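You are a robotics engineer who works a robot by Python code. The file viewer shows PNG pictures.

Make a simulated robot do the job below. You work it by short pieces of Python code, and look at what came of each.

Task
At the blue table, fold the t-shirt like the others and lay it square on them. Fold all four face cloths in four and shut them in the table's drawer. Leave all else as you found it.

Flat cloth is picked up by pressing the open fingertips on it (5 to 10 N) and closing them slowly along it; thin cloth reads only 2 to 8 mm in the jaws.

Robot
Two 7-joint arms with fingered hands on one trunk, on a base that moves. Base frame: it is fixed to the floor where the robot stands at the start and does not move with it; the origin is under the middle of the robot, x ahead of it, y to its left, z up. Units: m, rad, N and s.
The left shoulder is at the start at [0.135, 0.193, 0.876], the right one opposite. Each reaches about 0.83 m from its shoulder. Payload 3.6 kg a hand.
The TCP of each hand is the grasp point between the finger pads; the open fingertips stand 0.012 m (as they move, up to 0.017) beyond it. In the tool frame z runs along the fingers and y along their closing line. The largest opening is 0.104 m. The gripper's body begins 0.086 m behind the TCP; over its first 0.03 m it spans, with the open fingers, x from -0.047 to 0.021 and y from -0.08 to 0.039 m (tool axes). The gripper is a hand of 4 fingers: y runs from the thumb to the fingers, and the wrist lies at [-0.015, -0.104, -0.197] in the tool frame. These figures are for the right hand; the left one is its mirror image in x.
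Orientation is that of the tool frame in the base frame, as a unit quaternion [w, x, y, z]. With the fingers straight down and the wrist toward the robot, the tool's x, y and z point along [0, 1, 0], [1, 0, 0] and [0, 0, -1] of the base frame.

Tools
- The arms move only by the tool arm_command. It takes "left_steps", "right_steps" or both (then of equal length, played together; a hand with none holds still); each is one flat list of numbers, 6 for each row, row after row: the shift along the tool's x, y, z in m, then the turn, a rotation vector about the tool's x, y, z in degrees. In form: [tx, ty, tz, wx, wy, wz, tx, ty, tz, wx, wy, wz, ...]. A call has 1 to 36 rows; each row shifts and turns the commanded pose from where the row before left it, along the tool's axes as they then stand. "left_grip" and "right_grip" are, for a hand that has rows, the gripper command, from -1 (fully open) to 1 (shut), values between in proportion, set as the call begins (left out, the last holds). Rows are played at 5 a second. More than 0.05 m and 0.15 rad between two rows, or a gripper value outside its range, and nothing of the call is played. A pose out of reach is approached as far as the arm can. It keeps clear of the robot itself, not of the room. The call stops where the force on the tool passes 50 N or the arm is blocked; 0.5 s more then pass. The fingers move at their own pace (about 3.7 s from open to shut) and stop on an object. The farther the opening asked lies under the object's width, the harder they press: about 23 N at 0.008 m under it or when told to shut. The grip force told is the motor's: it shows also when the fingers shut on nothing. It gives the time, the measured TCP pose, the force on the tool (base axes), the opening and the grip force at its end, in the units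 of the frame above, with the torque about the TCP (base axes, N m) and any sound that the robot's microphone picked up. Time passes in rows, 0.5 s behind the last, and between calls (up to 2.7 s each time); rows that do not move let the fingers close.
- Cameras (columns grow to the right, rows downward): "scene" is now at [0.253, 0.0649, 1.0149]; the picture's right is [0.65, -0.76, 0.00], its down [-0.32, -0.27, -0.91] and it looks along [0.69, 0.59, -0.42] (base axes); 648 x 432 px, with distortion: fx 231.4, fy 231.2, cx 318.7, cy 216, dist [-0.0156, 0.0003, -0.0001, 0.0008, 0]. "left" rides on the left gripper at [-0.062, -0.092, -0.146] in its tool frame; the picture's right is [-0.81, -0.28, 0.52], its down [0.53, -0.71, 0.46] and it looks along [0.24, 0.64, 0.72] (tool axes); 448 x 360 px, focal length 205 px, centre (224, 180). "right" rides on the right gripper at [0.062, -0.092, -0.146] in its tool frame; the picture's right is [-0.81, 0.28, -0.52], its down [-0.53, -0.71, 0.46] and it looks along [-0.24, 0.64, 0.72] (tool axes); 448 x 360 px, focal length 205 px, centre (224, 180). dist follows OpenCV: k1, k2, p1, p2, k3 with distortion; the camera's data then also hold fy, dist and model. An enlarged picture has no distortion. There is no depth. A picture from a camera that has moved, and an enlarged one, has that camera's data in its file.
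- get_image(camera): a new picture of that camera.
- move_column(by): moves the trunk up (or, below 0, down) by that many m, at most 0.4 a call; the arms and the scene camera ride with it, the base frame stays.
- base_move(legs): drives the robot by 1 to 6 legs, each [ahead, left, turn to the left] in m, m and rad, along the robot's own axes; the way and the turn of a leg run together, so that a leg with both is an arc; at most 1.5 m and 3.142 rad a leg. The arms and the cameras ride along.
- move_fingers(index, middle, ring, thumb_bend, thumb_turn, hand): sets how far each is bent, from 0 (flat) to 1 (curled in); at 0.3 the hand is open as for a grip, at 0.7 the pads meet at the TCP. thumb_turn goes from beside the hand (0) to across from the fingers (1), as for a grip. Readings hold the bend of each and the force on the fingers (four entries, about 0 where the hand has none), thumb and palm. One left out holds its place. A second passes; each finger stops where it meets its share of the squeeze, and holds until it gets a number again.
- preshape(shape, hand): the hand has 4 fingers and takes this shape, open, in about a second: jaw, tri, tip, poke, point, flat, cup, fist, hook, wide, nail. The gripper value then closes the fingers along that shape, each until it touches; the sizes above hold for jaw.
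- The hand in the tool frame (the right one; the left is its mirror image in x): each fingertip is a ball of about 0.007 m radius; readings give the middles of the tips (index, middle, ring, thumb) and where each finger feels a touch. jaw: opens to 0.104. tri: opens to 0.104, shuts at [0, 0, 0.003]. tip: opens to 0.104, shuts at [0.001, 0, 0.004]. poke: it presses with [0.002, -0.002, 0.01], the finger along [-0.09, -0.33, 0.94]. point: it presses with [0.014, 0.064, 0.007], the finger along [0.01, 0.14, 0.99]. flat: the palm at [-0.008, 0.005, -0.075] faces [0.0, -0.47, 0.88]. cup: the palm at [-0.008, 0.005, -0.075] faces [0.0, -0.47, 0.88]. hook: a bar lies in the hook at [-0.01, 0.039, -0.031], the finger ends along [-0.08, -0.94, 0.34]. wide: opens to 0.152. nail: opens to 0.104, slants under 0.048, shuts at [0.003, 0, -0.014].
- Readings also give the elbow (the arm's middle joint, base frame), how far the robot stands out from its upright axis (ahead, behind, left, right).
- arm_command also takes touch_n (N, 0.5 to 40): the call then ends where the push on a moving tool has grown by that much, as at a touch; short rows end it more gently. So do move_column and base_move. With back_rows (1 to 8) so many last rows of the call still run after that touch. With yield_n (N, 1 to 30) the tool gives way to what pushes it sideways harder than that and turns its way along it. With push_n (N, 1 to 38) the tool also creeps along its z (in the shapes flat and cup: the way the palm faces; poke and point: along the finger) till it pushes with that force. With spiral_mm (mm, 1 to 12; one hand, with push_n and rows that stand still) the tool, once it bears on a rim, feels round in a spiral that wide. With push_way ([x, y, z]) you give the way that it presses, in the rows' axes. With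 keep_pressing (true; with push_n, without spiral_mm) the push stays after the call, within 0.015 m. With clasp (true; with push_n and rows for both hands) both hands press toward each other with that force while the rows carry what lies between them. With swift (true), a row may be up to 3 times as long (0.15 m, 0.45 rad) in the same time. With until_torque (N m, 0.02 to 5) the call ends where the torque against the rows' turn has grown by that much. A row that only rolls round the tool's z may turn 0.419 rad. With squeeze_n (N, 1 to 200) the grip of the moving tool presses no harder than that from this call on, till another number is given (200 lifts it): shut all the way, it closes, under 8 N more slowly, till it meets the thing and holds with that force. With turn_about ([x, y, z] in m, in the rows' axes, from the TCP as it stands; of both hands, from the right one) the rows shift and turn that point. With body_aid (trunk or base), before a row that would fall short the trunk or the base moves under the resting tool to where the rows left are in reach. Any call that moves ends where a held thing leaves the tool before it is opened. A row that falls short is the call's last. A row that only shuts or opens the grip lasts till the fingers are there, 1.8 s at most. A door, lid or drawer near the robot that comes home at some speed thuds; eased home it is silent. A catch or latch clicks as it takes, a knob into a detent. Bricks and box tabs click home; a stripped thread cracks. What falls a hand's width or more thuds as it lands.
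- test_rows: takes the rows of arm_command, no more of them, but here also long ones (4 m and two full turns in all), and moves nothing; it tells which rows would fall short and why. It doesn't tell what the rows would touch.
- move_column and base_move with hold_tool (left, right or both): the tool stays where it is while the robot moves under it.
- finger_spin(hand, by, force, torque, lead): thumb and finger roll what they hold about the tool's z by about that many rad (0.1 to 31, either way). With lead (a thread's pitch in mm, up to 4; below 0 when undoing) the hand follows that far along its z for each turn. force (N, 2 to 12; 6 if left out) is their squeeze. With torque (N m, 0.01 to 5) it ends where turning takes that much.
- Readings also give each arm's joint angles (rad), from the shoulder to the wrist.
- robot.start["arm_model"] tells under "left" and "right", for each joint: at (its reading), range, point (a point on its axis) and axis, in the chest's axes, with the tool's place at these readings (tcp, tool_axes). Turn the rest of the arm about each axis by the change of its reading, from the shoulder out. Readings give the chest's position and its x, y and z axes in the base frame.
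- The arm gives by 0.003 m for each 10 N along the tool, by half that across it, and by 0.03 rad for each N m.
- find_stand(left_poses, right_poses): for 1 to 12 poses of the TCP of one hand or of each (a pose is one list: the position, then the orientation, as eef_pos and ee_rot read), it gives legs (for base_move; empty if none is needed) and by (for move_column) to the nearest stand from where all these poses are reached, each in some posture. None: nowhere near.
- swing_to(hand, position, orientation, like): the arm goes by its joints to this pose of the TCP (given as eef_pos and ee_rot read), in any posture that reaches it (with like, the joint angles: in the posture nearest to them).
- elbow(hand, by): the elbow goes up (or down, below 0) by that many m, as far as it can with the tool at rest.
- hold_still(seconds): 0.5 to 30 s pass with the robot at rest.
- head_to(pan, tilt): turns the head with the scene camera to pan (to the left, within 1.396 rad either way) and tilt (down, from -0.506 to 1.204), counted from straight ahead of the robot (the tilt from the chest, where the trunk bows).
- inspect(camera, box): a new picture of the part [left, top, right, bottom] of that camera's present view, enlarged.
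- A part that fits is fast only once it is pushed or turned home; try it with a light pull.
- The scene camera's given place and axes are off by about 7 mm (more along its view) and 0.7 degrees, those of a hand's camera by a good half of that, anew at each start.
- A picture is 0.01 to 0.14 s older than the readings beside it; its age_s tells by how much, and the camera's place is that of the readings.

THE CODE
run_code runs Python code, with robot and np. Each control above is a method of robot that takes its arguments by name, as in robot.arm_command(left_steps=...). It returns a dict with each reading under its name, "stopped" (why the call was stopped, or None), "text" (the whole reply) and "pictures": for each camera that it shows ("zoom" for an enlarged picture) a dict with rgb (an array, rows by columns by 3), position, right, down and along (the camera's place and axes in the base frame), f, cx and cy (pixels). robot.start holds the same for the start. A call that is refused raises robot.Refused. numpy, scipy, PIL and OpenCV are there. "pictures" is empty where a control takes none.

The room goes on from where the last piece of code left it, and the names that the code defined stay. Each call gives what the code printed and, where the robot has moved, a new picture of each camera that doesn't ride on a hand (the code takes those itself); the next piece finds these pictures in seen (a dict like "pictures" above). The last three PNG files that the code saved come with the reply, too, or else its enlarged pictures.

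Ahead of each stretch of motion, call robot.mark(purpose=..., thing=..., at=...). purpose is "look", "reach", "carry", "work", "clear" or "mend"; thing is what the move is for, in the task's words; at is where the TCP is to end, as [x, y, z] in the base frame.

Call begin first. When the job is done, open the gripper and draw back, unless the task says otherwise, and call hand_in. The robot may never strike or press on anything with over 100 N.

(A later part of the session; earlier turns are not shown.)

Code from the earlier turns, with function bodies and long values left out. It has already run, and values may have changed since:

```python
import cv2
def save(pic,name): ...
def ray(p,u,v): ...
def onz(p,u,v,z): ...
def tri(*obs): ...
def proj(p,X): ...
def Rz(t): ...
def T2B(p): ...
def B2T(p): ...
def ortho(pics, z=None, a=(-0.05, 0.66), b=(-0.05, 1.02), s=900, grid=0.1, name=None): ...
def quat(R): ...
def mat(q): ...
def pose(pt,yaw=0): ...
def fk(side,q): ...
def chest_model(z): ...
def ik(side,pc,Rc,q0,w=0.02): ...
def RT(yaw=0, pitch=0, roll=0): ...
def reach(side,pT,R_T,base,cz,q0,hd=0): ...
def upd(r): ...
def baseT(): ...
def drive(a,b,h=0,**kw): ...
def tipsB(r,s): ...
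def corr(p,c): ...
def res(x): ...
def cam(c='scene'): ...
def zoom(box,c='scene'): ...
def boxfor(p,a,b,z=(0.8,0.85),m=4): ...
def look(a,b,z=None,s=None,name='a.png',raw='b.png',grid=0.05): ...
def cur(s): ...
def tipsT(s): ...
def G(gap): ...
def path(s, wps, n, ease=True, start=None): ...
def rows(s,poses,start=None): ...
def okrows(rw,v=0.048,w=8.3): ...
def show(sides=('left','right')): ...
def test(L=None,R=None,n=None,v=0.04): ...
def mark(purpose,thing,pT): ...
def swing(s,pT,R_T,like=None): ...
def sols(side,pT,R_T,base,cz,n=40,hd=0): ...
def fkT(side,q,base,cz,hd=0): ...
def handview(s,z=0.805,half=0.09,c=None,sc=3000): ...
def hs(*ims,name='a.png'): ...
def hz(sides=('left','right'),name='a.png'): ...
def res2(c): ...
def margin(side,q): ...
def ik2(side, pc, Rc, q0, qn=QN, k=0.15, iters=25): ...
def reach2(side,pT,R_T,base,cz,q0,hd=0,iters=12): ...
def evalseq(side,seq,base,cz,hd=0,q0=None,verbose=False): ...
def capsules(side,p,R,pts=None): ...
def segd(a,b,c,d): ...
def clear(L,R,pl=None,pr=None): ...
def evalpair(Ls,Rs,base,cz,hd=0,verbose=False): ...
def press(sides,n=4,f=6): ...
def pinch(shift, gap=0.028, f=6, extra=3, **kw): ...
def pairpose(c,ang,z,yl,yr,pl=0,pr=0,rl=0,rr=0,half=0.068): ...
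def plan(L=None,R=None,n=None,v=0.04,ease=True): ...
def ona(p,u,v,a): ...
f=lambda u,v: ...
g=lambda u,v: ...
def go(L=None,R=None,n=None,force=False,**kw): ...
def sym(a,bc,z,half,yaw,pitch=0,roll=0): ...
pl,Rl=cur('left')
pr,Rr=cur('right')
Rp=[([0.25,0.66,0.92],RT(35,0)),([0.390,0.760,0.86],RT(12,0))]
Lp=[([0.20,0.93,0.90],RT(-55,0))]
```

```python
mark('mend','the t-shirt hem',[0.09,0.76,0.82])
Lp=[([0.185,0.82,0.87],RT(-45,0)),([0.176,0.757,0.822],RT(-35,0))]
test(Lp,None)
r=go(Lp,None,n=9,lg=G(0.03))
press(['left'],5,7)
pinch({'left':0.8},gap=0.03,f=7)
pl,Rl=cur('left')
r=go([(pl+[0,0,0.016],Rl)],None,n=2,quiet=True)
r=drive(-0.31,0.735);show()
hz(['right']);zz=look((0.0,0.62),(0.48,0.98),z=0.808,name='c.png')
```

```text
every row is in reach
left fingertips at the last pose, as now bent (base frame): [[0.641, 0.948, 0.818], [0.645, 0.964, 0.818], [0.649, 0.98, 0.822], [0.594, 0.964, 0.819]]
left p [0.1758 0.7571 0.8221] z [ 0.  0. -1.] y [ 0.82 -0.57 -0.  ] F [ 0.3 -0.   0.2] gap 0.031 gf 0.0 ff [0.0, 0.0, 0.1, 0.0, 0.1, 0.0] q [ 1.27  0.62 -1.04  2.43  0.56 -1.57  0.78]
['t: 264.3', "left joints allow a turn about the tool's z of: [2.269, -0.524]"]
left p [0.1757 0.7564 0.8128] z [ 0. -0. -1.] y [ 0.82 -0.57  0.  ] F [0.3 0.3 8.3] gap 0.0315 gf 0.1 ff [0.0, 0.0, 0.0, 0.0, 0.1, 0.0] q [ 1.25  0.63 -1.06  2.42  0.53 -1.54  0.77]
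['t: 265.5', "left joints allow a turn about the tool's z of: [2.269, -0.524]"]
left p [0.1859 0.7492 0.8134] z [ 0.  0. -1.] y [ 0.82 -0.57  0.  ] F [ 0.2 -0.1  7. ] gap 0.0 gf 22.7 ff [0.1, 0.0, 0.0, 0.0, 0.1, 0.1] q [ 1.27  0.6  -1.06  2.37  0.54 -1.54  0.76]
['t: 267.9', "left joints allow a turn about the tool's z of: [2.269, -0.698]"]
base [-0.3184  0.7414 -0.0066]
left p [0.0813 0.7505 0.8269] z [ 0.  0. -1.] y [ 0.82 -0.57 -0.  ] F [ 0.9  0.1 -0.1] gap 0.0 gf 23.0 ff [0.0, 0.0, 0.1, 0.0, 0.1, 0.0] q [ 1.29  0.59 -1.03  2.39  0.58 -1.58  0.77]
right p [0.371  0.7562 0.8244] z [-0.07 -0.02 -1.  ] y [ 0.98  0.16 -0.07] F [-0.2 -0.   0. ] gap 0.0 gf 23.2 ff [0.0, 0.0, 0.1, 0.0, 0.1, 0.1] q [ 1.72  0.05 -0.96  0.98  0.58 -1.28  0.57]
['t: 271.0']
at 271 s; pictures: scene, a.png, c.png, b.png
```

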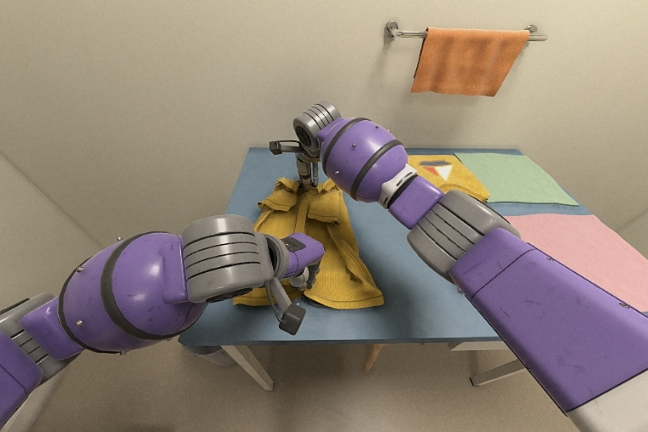

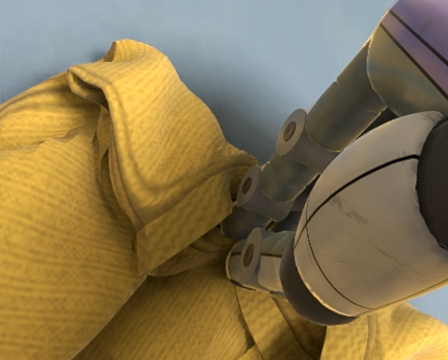

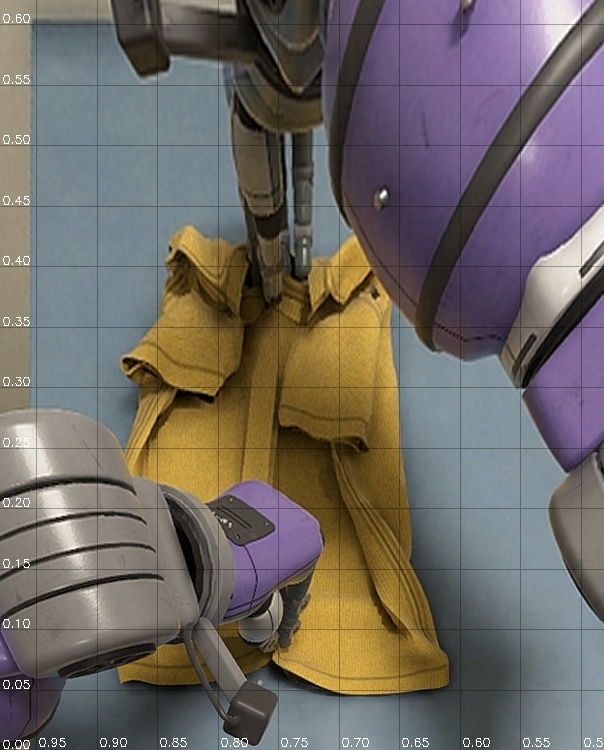

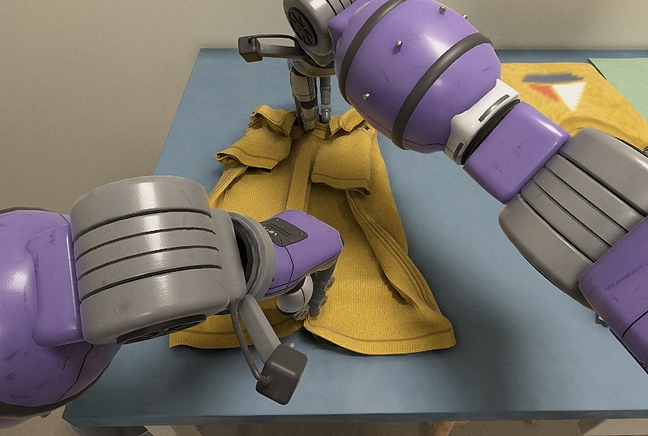

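```python
mark('mend','the t-shirt collar',[0.48,0.757,0.83])
r=go(None,[([0.383,0.758,0.826],RT(8,22))],n=8,rg=G(0.034))
print(tipsT('right'))
hs(cv2.resize(zoom([90,110,320,295],'right')['rgb'],None,fx=1.5,fy=1.5),cam('left')['rgb']);p=cam();save(zoom(boxfor(p,(0.25,0.5),(0.64,0.88),(0.8,0.86))),'b.png')
```

```text
right p [0.3833 0.7576 0.8256] z [ 0.37  0.06 -0.93] y [0.92 0.13 0.37] F [-0.5  0.   0.6] gap 0.0339 gf 0.0 ff [0.0, 0.0, 0.1, 0.0, 0.1, 0.1] q [ 1.5   0.2  -1.01  1.36  0.11 -1.04  0.9 ]
['t: 273.7', "right joints allow a turn about the tool's z of: [0.349, -1.571]"]
[[0.406  0.7666 0.8304]
 [0.4084 0.7504 0.8313]
 [0.4097 0.7347 0.8337]
 [0.3615 0.7543 0.8135]]
at 274 s; pictures: scene, a.png, b.png
```

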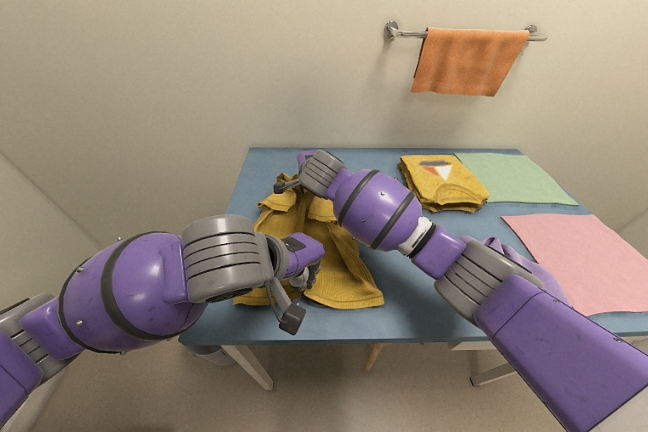

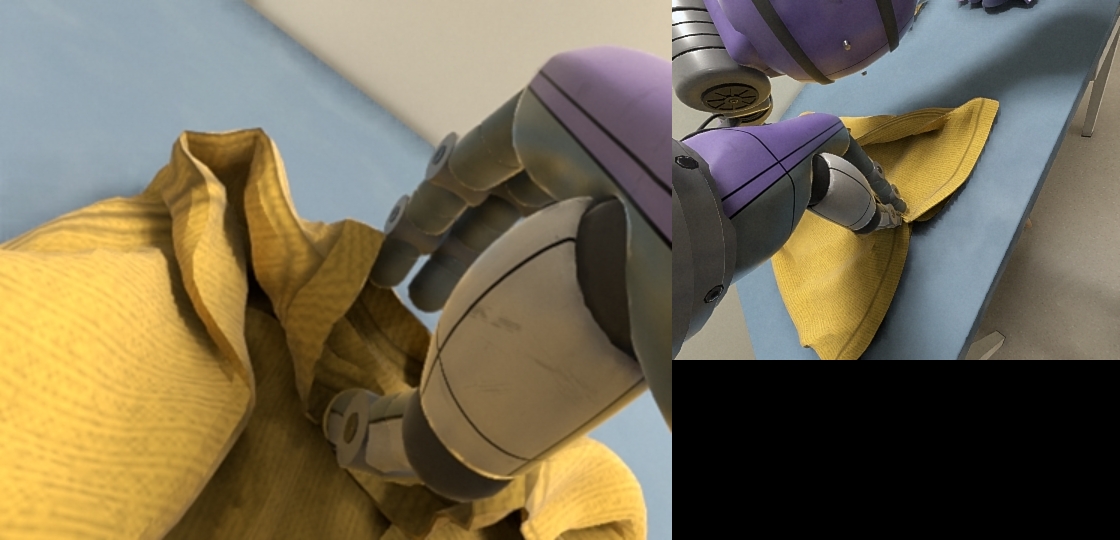

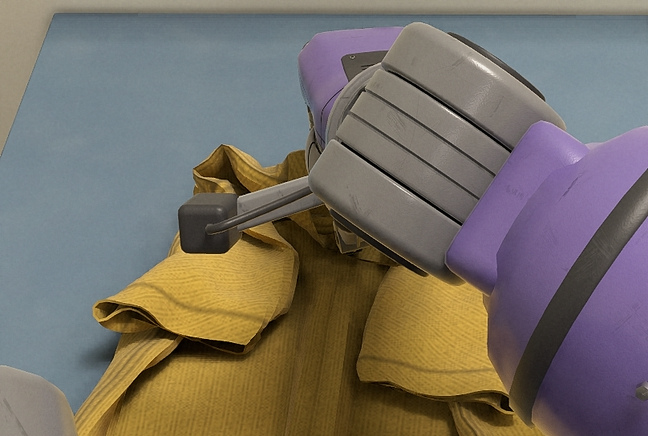

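```python
Rp=[([0.395,0.758,0.825],RT(8,23),0.15),([0.44,0.758,0.825],RT(8,26),0.6),([0.492,0.758,0.8255],RT(8,30),1.1)]
test(None,Rp,n=12)
r=go(None,Rp,n=12,ease=False)
hs(cv2.resize(cam('right')['rgb'],None,fx=1.5,fy=1.5));zz=look((0.0,0.62),(0.48,0.98),z=0.808,name='c.png')
```

```text
every row is in reach
right fingertips at the last pose, as now bent (base frame): [[0.926, 1.102, 0.834], [0.935, 1.087, 0.834], [0.942, 1.073, 0.837], [0.892, 1.075, 0.81]]
right p [0.4917 0.7584 0.8268] z [ 0.49  0.07 -0.87] y [0.86 0.12 0.5 ] F [-2.8 -0.2  3.9] gap 0.0342 gf 0.1 ff [0.0, 0.0, 0.0, 0.1, 0.0, 0.0] q [ 1.7  -0.06 -1.    0.58  0.02 -0.51  0.92]
['t: 276.6', "right joints allow a turn about the tool's z of: [0.349, -0.175]"]
at 277 s; pictures: scene, a.png, c.png, b.png
```

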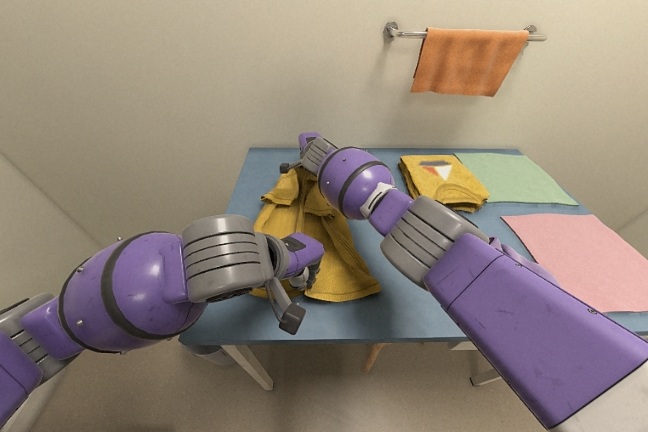

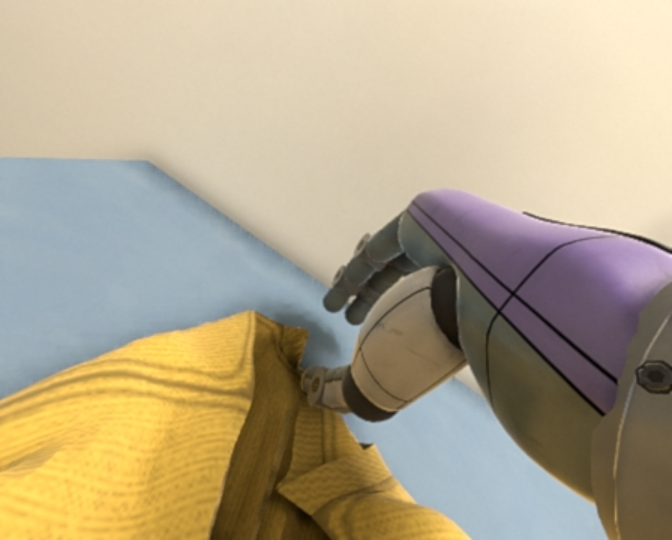

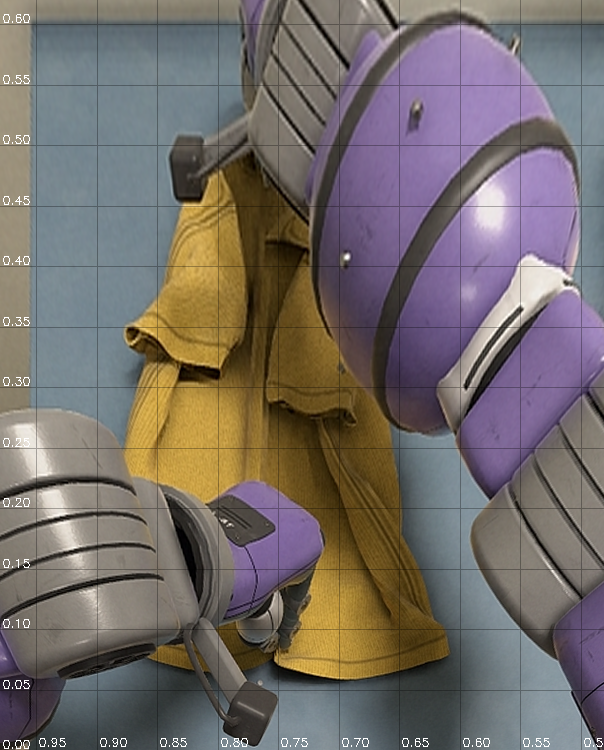

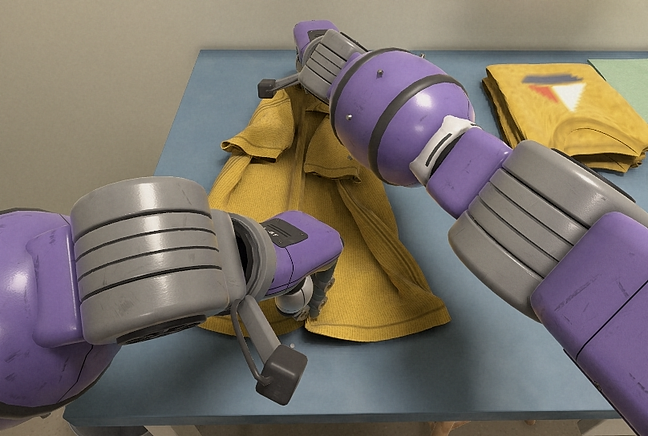

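```python
mark('mend','the t-shirt sleeves',[0.32,0.76,0.90])
pl,Rl=cur('left');pr,Rr=cur('right')
Lp=[(pl+[-0.004,0.003,-0.004],Rl,1),(pl+[-0.012,0.008,0.0],Rl,2),(pl+[-0.005,0.02,0.05],RT(-38,0),2.8),([0.26,0.90,0.93],RT(-55,10),4.5)]
Rp=[(pr+[-0.003,0,0.012],Rr,0.7),(pr+[-0.02,-0.01,0.06],RT(15,26),1.8),([0.36,0.66,0.93],RT(45,15),3.3),([0.28,0.60,0.93],RT(55,10),4.5)]
r=go(Lp,Rp,n=18,ease=False,lg=G(0.04),rg=G(0.04))
zz=look((0.0,0.62),(0.48,0.98),z=0.808,name='c.png');hs(cam('left')['rgb'],cam('right')['rgb'])
```

```text
left p [0.2602 0.9008 0.9294] z [ 0.1  -0.15 -0.98] y [ 0.57 -0.81  0.18] F [ 0.4 -0.3  0.1] gap 0.04 gf 0.0 ff [0.0, 0.1, 0.1, 0.0, 0.0, 0.0] q [ 1.48  0.81 -0.61  1.71  1.44 -1.26 -0.34]
right p [0.2792 0.6005 0.9273] z [ 0.11  0.14 -0.98] y [0.57 0.8  0.18] F [0.  0.3 0. ] gap 0.039 gf 0.0 ff [0.1, 0.1, 0.0, 0.1, 0.0, 0.0] q [ 1.77  0.86 -1.05  1.64  1.57 -1.03 -0.31]
['t: 281.0', "left joints allow a turn about the tool's z of: [2.618, -3.142]", "right joints allow a turn about the tool's z of: [3.316, -1.745]"]
at 281 s; pictures: scene, c.png, b.png, a.png
```

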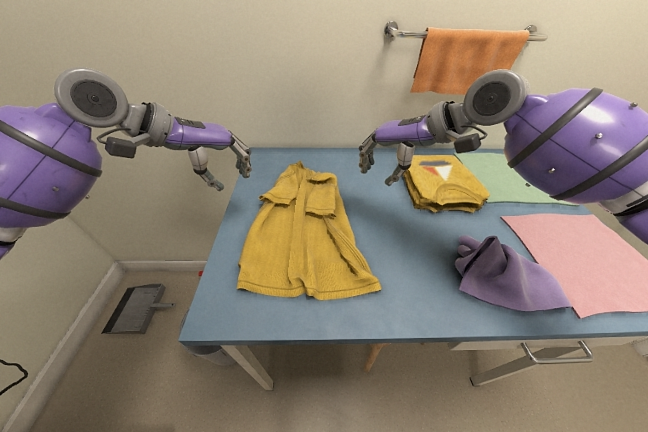

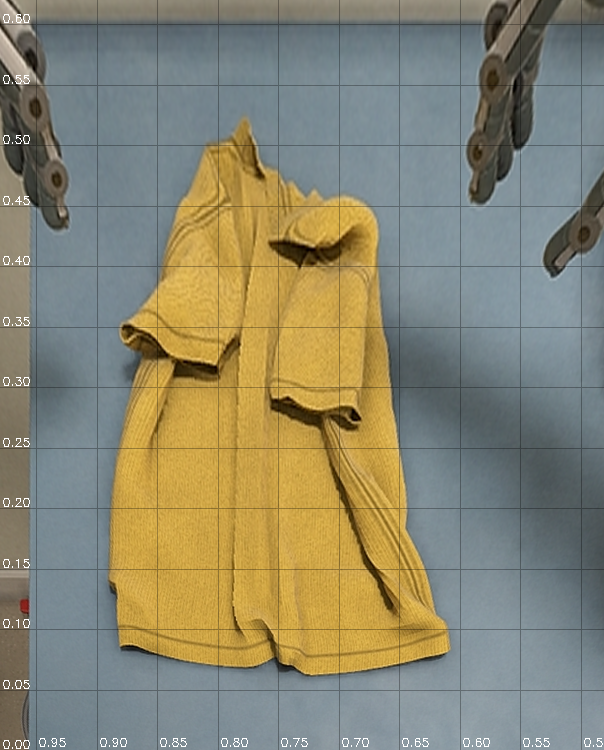

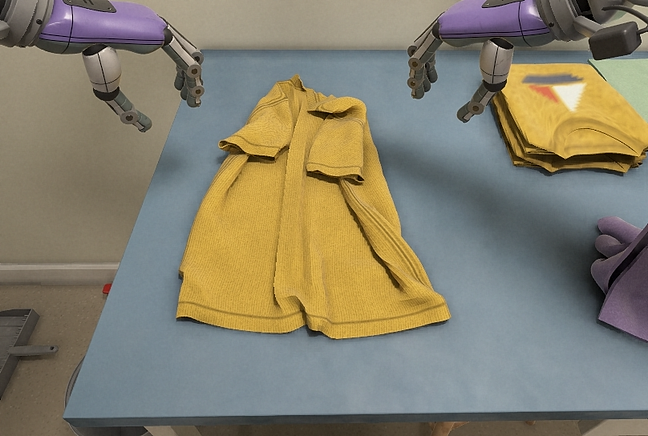

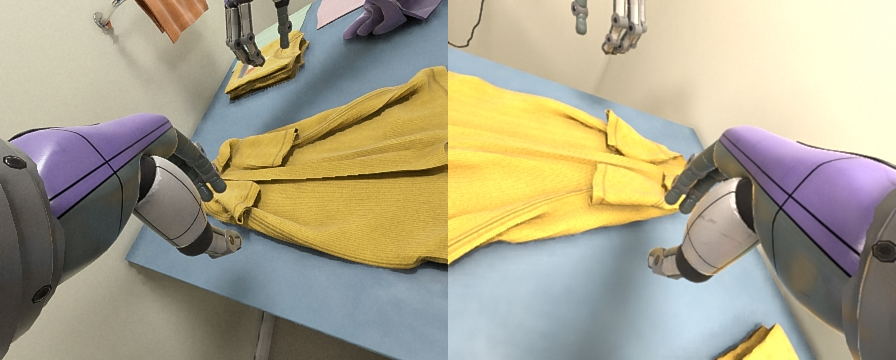

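```python
p=cam();pL,pR=cam('left'),cam('right')
zs_=zoom(boxfor(p,(0.24,0.52),(0.64,0.9),(0.8,0.84)));zl_=zoom([185,115,305,235],'left');zr_=zoom([125,100,255,220],'right')
save(zs_,'a.png');hs(cv2.resize(zl_['rgb'],None,fx=1.4,fy=1.4),cv2.resize(zr_['rgb'],None,fx=1.4,fy=1.4),name='b.png')
```

```text
at 281 s; pictures: a.png, b.png
```

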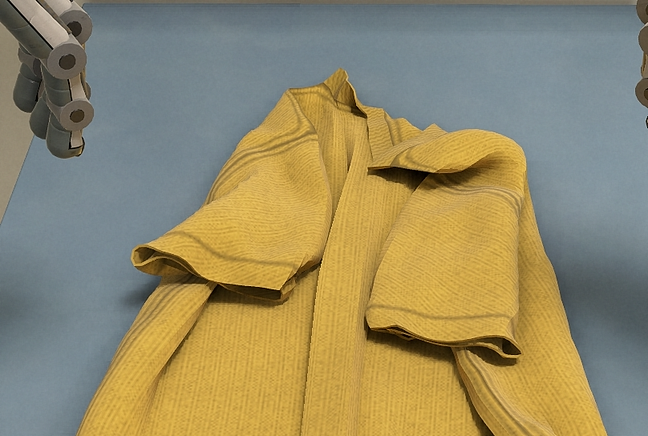

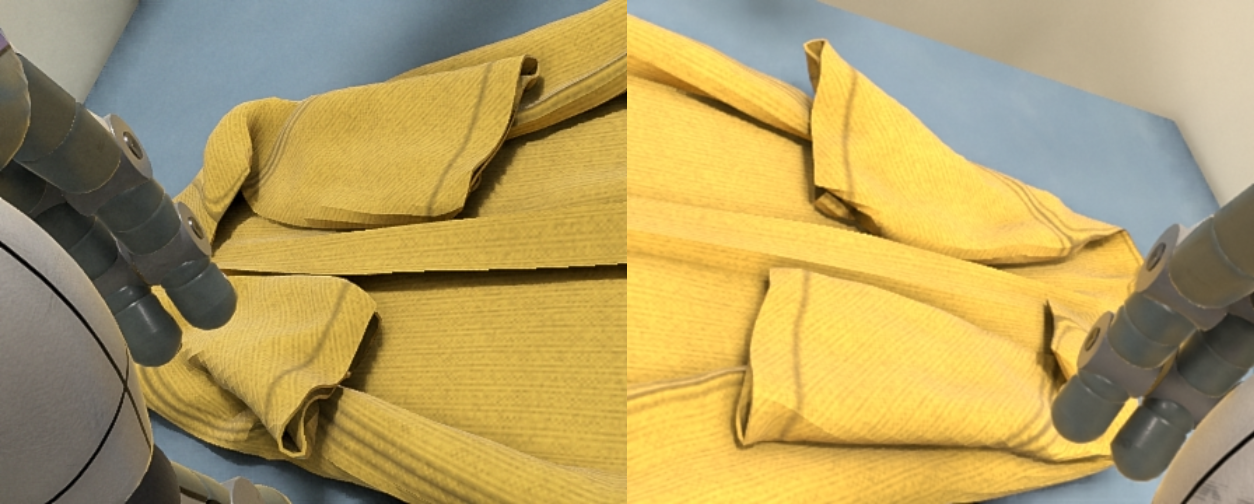

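```python
for nm,o in dict(Louter=[(zs_,132,254),(zl_,*f(290,457)),(zr_,*g(815,40))],Linner=[(zs_,281,291),(zl_,*f(376,310)),(zr_,*g(816,187))],Rinner=[(zs_,366,316),(zl_,*f(463,213)),(zr_,*g(770,268))],Router=[(zs_,519,352),(zl_,*f(533,58)),(zr_,*g(742,445))],
   Rcol=[(zs_,367,167),(zr_,*g(1047,299))],Lpit=[(zs_,217,284),(zl_,*f(343,387)),(zr_,*g(808,130))]).items():
    x_,e=tri(*o);print(nm,B2T(x_),e)
```

```text
Louter [0.308  0.869  0.8398] [0.0009, 0.0016, 0.0022]
Linner [0.3042 0.799  0.8196] [0.0009, 0.0024, 0.0023]
Rinner [0.2804 0.7551 0.8196] [0.004, 0.0008, 0.0041]
Router [0.2604 0.6812 0.821 ] [0.0021, 0.0039, 0.0039]
Rcol [0.4064 0.7576 0.8176] [0.0004, 0.0004]
Lpit [0.3075 0.8318 0.8206] [0.002, 0.0032, 0.0036]
at 281 s; pictures: none, as the robot has not moved
```

```python
def nip(shift,gap,extra=3):
    n=max(1,int(round(gap/0.0047)));k={}
    for s,sg in shift.items():
        k[s+'_steps']=[0,sg*gap/2/n,0,0,0,0]*n+[0.]*6*extra;k[s+'_grip']=1
    r=upd(robot.arm_command(**k));show(list(shift));return r
Rp=[([0.29,0.70,0.885],RT(22,6)),([0.298,0.742,0.85],RT(8,5)),([0.298,0.742,0.8205],RT(8,5))]
r=go(None,Rp,n=11,rg=G(0.04))
z0=zoom([118,130,298,275],'right')
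nip({'right':-0.5},0.04)
z1_=zoom([118,130,298,275],'right')
r=go(None,[([0.305,0.73,0.87],RT(14,8))],n=5)
hs(z0['rgb'],z1_['rgb'],zoom([118,130,298,275],'right')['rgb']);save(zoom([185,100,345,230],'left'),'b.png')
```

```text
right p [0.2978 0.7421 0.8213] z [ 0.08  0.02 -1.  ] y [0.99 0.14 0.08] F [ 0.1 -0.   0.2] gap 0.039 gf 0.0 ff [0.0, 0.1, 0.0, 0.1, 0.1, 0.0] q [ 1.7   0.38 -1.29  1.61  0.55 -1.3   1.06]
['t: 283.5', "right joints allow a turn about the tool's z of: [1.396, -1.92]"]
right p [0.2881 0.7404 0.8204] z [ 0.08  0.02 -1.  ] y [0.99 0.14 0.09] F [-0.  -0.1  0.7] gap 0.0 gf 22.8 ff [0.0, 0.1, 0.0, 0.1, 0.0, 0.0] q [ 1.69  0.39 -1.29  1.66  0.54 -1.32  1.08]
['t: 286.0', "right joints allow a turn about the tool's z of: [1.396, -2.094]"]
right p [0.3045 0.7302 0.87  ] z [ 0.13  0.04 -0.99] y [0.96 0.24 0.14] F [ 0.1  0.2 -0.3] gap 0.0 gf 22.9 ff [0.0, 0.0, 0.0, 0.0, 0.1, 0.0] q [ 1.77  0.45 -1.25  1.69  0.64 -1.26  0.95]
['t: 287.5', "right joints allow a turn about the tool's z of: [2.094, -1.92]"]
at 288 s; pictures: scene, a.png, b.png
```

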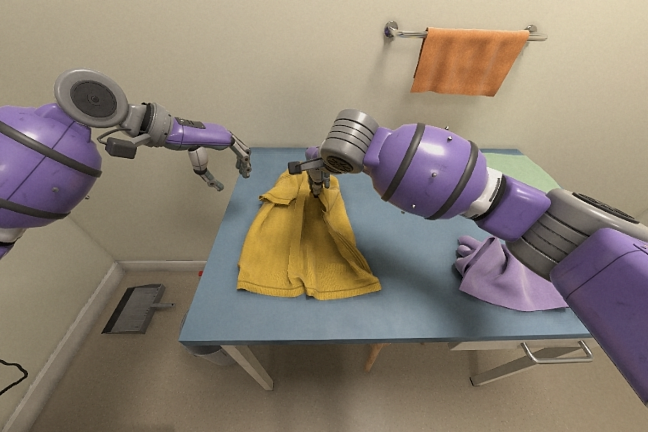

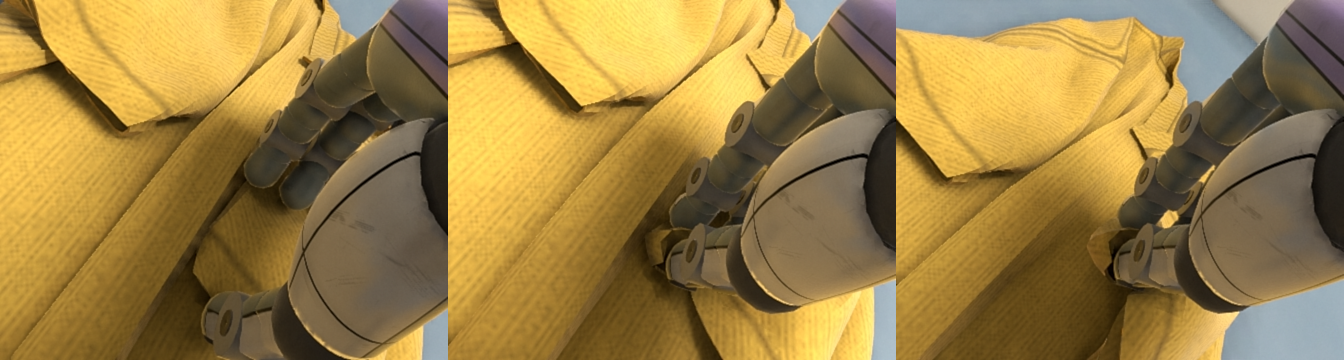

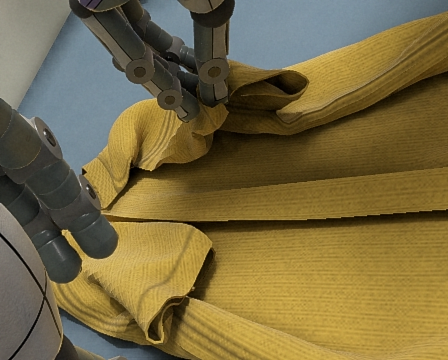

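```python
Rp=[([0.33,0.67,0.905],RT(25,8),1),([0.365,0.60,0.90],RT(40,8),2),([0.365,0.60,0.90],RT(40,8),3)]
Lp=[([0.29,0.87,0.915],RT(-35,8),1),([0.323,0.812,0.86],RT(-10,5),2),([0.323,0.808,0.8215],RT(-10,5),3)]
r=go(Lp,Rp,n=15,lg=G(0.04))
z0=zoom([150,130,330,275],'left')
nip({'left':-0.5},0.04)
z1_=zoom([150,130,330,275],'left')
r=go([([0.335,0.825,0.875],RT(-16,8))],None,n=5)
hs(z0['rgb'],z1_['rgb'],zoom([150,130,330,275],'left')['rgb']);zz=look((0.0,0.62),(0.48,0.98),z=0.808,name='c.png')
```

```text
left p [0.3228 0.8073 0.8216] z [ 0.08 -0.01 -1.  ] y [ 0.98 -0.18  0.08] F [ 0.3 -0.   0.2] gap 0.04 gf 0.1 ff [0.0, 0.1, 0.1, 0.0, 0.0, 0.0] q [ 1.47  0.44 -0.9   1.6   0.5  -1.3   0.68]
right p [0.3654 0.6    0.9007] z [ 0.11  0.09 -0.99] y [0.76 0.63 0.14] F [-0.1  0.1 -0.2] gap 0.0 gf 23.1 ff [0.1, 0.0, 0.1, 0.1, 0.1, 0.1] q [ 1.84  0.65 -1.12  1.3   1.38 -0.98 -0.16]
['t: 290.8', "left joints allow a turn about the tool's z of: [1.745, -1.92]", "right joints allow a turn about the tool's z of: [2.443, -0.873]"]
left p [0.3131 0.8095 0.8207] z [ 0.08 -0.01 -1.  ] y [ 0.98 -0.18  0.08] F [ 0.5 -0.1  0.6] gap 0.0 gf 22.8 ff [0.1, 0.0, 0.0, 0.0, 0.0, 0.0] q [ 1.45  0.45 -0.9   1.65  0.49 -1.32  0.7 ]
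['t: 293.5', "left joints allow a turn about the tool's z of: [1.92, -2.094]"]
left p [0.3351 0.825  0.8749] z [ 0.13 -0.04 -0.99] y [ 0.95 -0.27  0.14] F [ 0.2 -0.1  0.1] gap 0.0 gf 23.0 ff [0.0, 0.0, 0.1, 0.0, 0.0, 0.0] q [ 1.53  0.5  -0.84  1.63  0.63 -1.28  0.54]
['t: 295.0', "left joints allow a turn about the tool's z of: [1.745, -1.396]"]
at 295 s; pictures: scene, a.png, c.png, b.png
```

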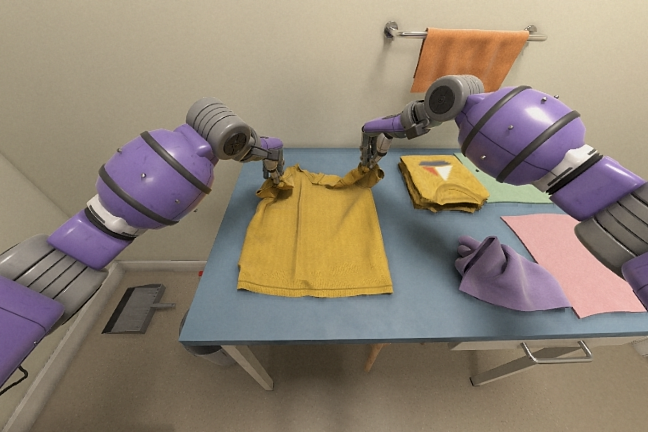

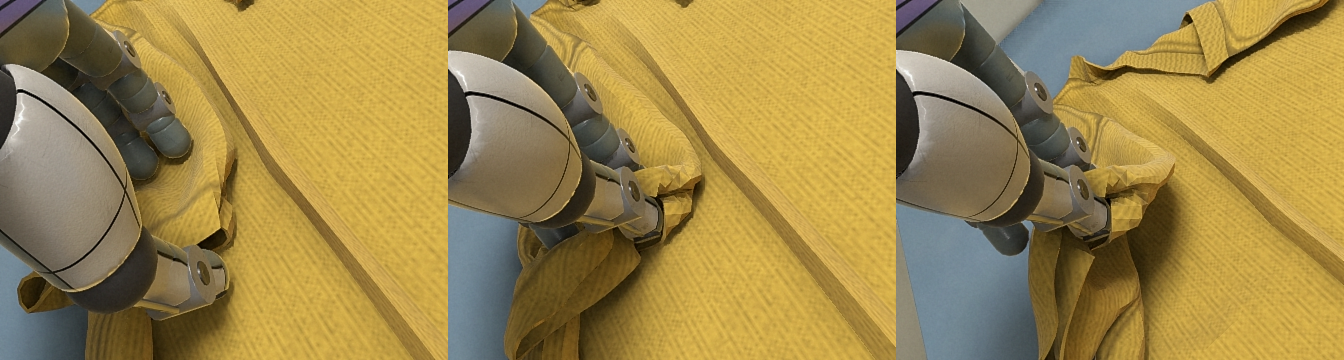

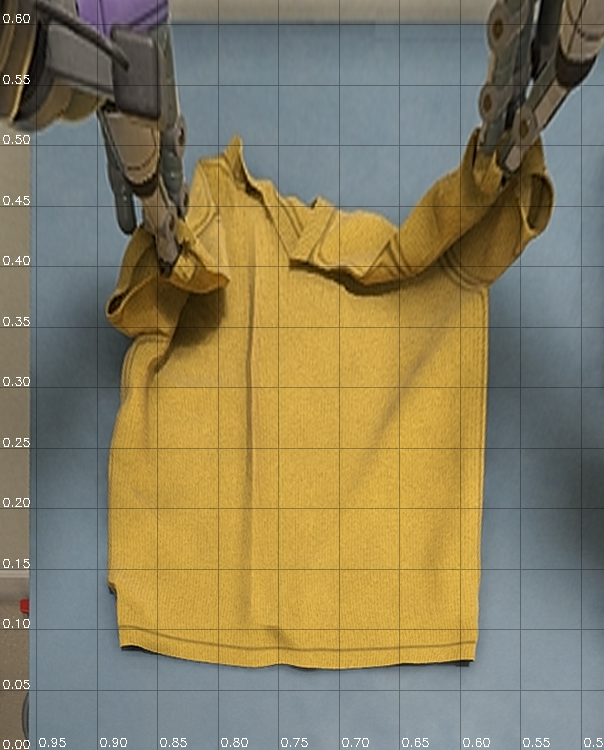

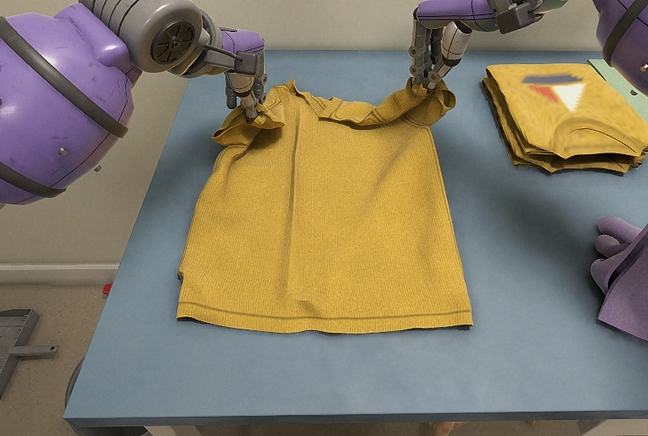

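```python
Lp=[([0.37,0.88,0.895],RT(-35,8),1),([0.40,0.945,0.875],RT(-55,10),2)]
Rp=[([0.38,0.57,0.895],RT(48,8),1),([0.40,0.535,0.875],RT(55,10),2)]
test(Lp,Rp,n=12)
r=go(Lp,Rp,n=12)
hz();zz=look((0.0,0.62),(0.46,1.02),z=0.808,name='c.png')
```

```text
every row is in reach
left fingertips at the last pose, as now bent (base frame): [[0.752, 1.211, 0.871], [0.759, 1.222, 0.869], [0.765, 1.244, 0.875], [0.744, 1.22, 0.869]]
right fingertips at the last pose, as now bent (base frame): [[0.907, 0.852, 0.871], [0.925, 0.846, 0.87], [0.939, 0.839, 0.875], [0.91, 0.836, 0.87]]
left p [0.3994 0.9449 0.8744] z [ 0.1  -0.14 -0.98] y [ 0.57 -0.81  0.17] F [ 0.2 -1.2  0. ] gap 0.0 gf 22.7 ff [0.1, 0.0, 0.1, 0.0, 0.0, 0.1] q [ 1.78  0.46 -0.68  0.69  1.47 -1.24 -0.99]
right p [0.4001 0.5357 0.8744] z [ 0.1   0.14 -0.99] y [0.56 0.81 0.17] F [-0.   1.2  0.1] gap 0.0 gf 23.1 ff [0.1, 0.0, 0.0, 0.0, 0.0, 0.1] q [ 1.87  0.48 -0.96  0.64  1.71 -1.16 -1.03]
['t: 297.9', "left joints allow a turn about the tool's z of: [0.0, -2.443]", "right joints allow a turn about the tool's z of: [2.443, 0.0]"]
at 298 s; pictures: scene, a.png, c.png, b.png
```

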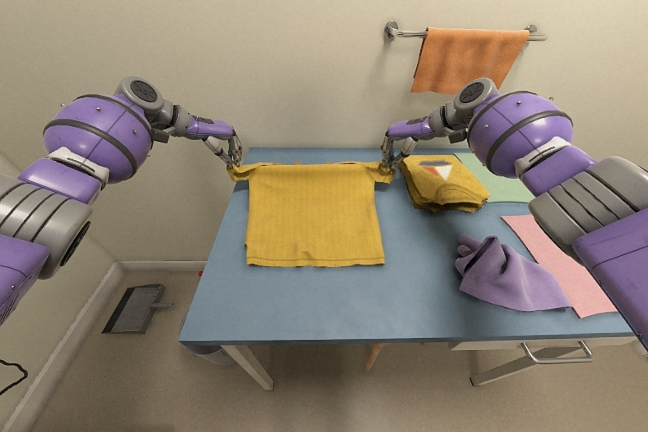

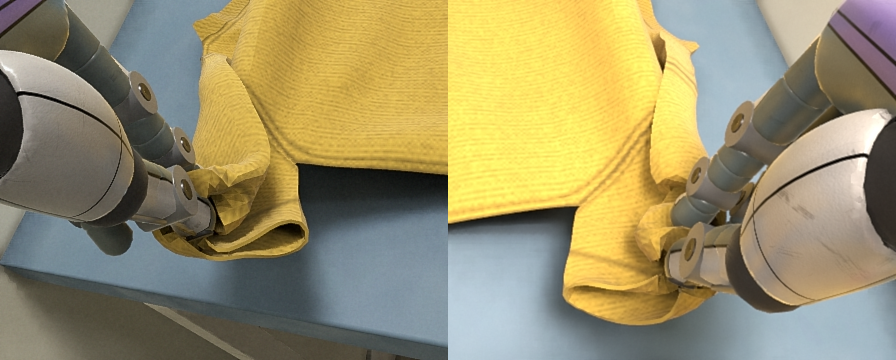

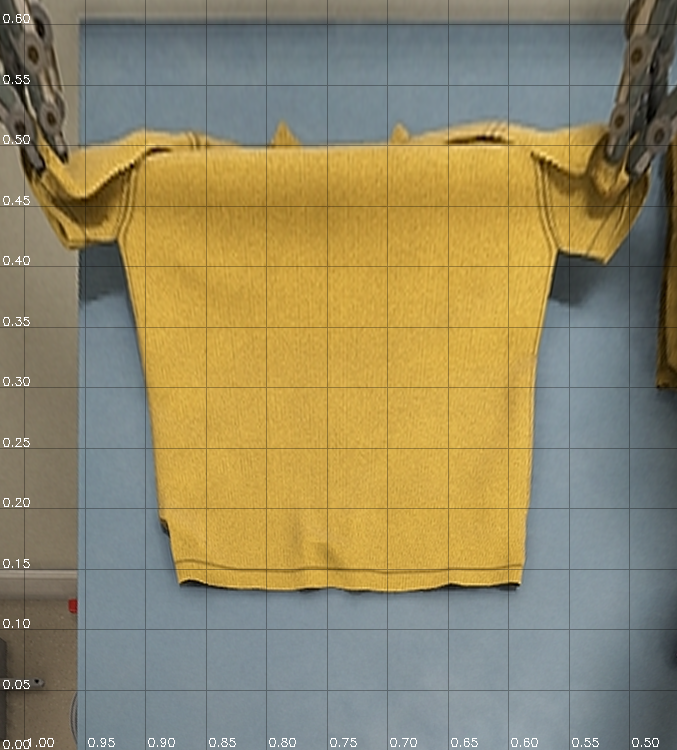

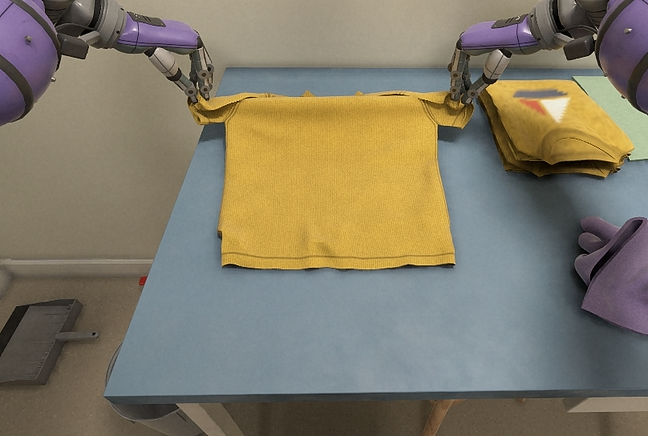

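```python
Lp=[([0.378,0.942,0.848],RT(-55,8),1),([0.352,0.940,0.822],RT(-55,5),2)]
Rp=[([0.378,0.536,0.848],RT(55,8),1),([0.352,0.536,0.822],RT(55,5),2)]
r=go(Lp,Rp,n=9)
hz();zz=look((0.0,0.62),(0.46,1.02),z=0.806,name='c.png')
```

```text
left p [0.3516 0.9406 0.8231] z [ 0.05 -0.07 -1.  ] y [ 0.57 -0.81  0.09] F [ 0.7 -0.7  1.2] gap 0.0 gf 23.3 ff [0.0, 0.0, 0.0, 0.1, 0.0, 0.0] q [ 1.57  0.58 -0.7   1.05  1.4  -1.21 -0.8 ]
right p [0.3524 0.5351 0.8227] z [ 0.06  0.07 -1.  ] y [0.57 0.82 0.09] F [0.4 0.9 1.1] gap 0.0 gf 23.0 ff [0.1, 0.0, 0.0, 0.1, 0.0, 0.0] q [ 1.72  0.65 -1.04  1.02  1.67 -1.06 -0.83]
['t: 300.7', "left joints allow a turn about the tool's z of: [0.524, -2.793]", "right joints allow a turn about the tool's z of: [2.793, -0.349]"]
at 301 s; pictures: scene, a.png, c.png, b.png
```

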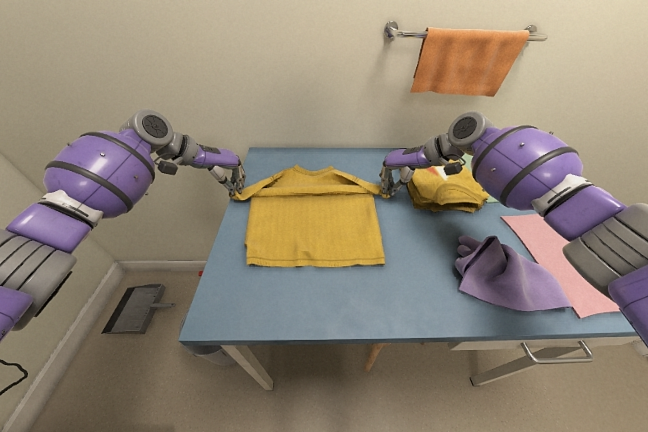

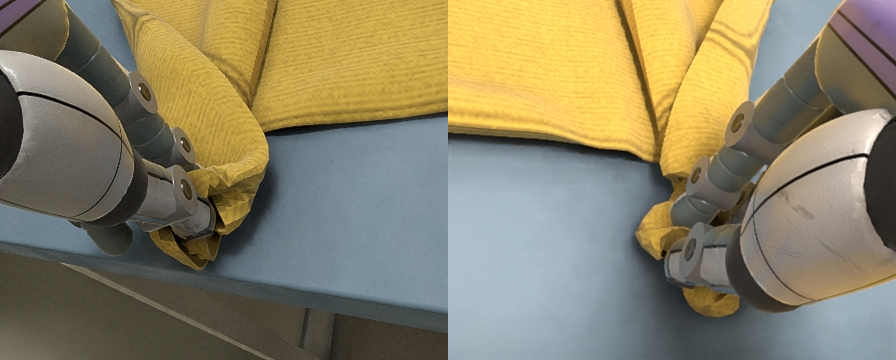

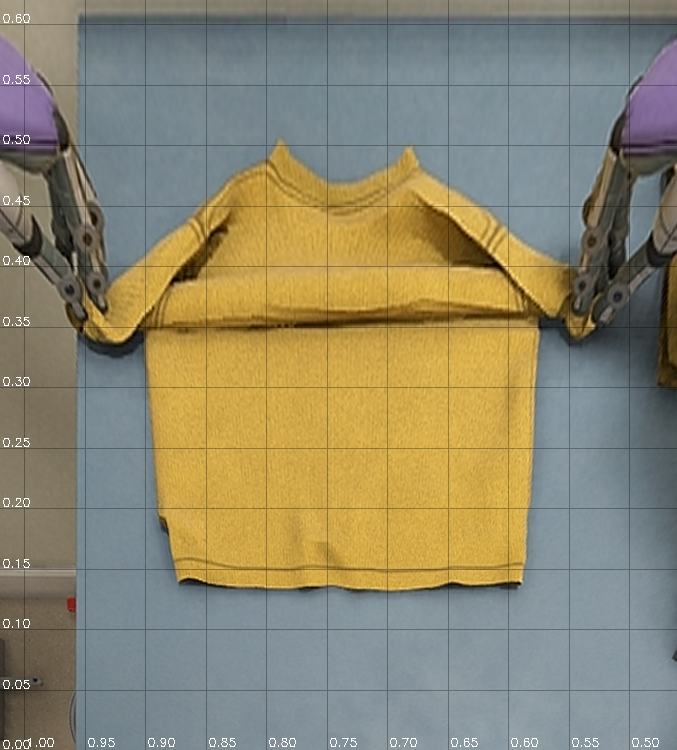

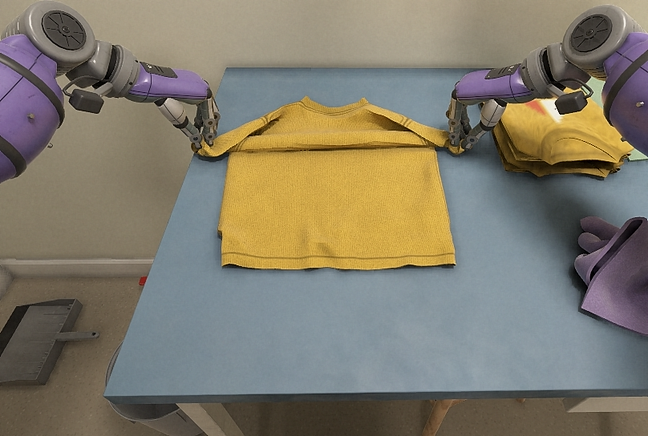

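```python
mark('mend','the t-shirt hem',[0.15,0.735,0.82])
pl,Rl=cur('left');pr,Rr=cur('right')
Lp=[(pl+[0.004,0.010,0.002],Rl,1),(pl+[0.006,0.020,0.008],Rl,2),(pl+[-0.005,0.02,0.06],RT(-55,3),2.8),([0.19,0.87,0.875],RT(-50,0),4.2),([0.16,0.855,0.855],RT(-48,0),4.8)]
Rp=[(pr+[0.004,-0.008,0.002],Rr,1),(pr+[0.006,-0.014,0.008],Rr,2),(pr+[-0.005,-0.01,0.06],RT(55,3),2.8),([0.19,0.595,0.875],RT(50,0),4.2),([0.158,0.61,0.855],RT(48,0),4.8)]
r=go(Lp,Rp,n=20,ease=False,lg=G(0.034),rg=G(0.034))
hs(handview('left',z=0.806,half=0.07,sc=3500),handview('right',z=0.806,half=0.07,sc=3500));zz=look((0.0,0.62),(0.46,1.02),z=0.806,name='c.png')
```

```text
left p [0.1599 0.8545 0.8547] z [ 0.  0. -1.] y [ 0.67 -0.74  0.  ] F [ 0.3 -0.3  0.4] gap 0.0331 gf 0.2 ff [0.0, 0.0, 0.0, 0.1, 0.0, 0.0] q [ 1.34  0.88 -0.78  2.14  1.11 -1.27  0.17]
right p [0.1581 0.6098 0.856 ] z [ 0. -0. -1.] y [ 0.67  0.74 -0.  ] F [ 0.2 -0.1  0. ] gap 0.0345 gf 0.0 ff [0.1, 0.0, 0.1, 0.1, 0.0, 0.0] q [ 1.64  1.04 -1.16  2.14  1.22 -1.05  0.22]
['t: 305.3', "left joints allow a turn about the tool's z of: [3.316, -2.443]", "right joints allow a turn about the tool's z of: [2.443, -3.316]"]
at 305 s; pictures: scene, a.png, c.png, b.png
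```

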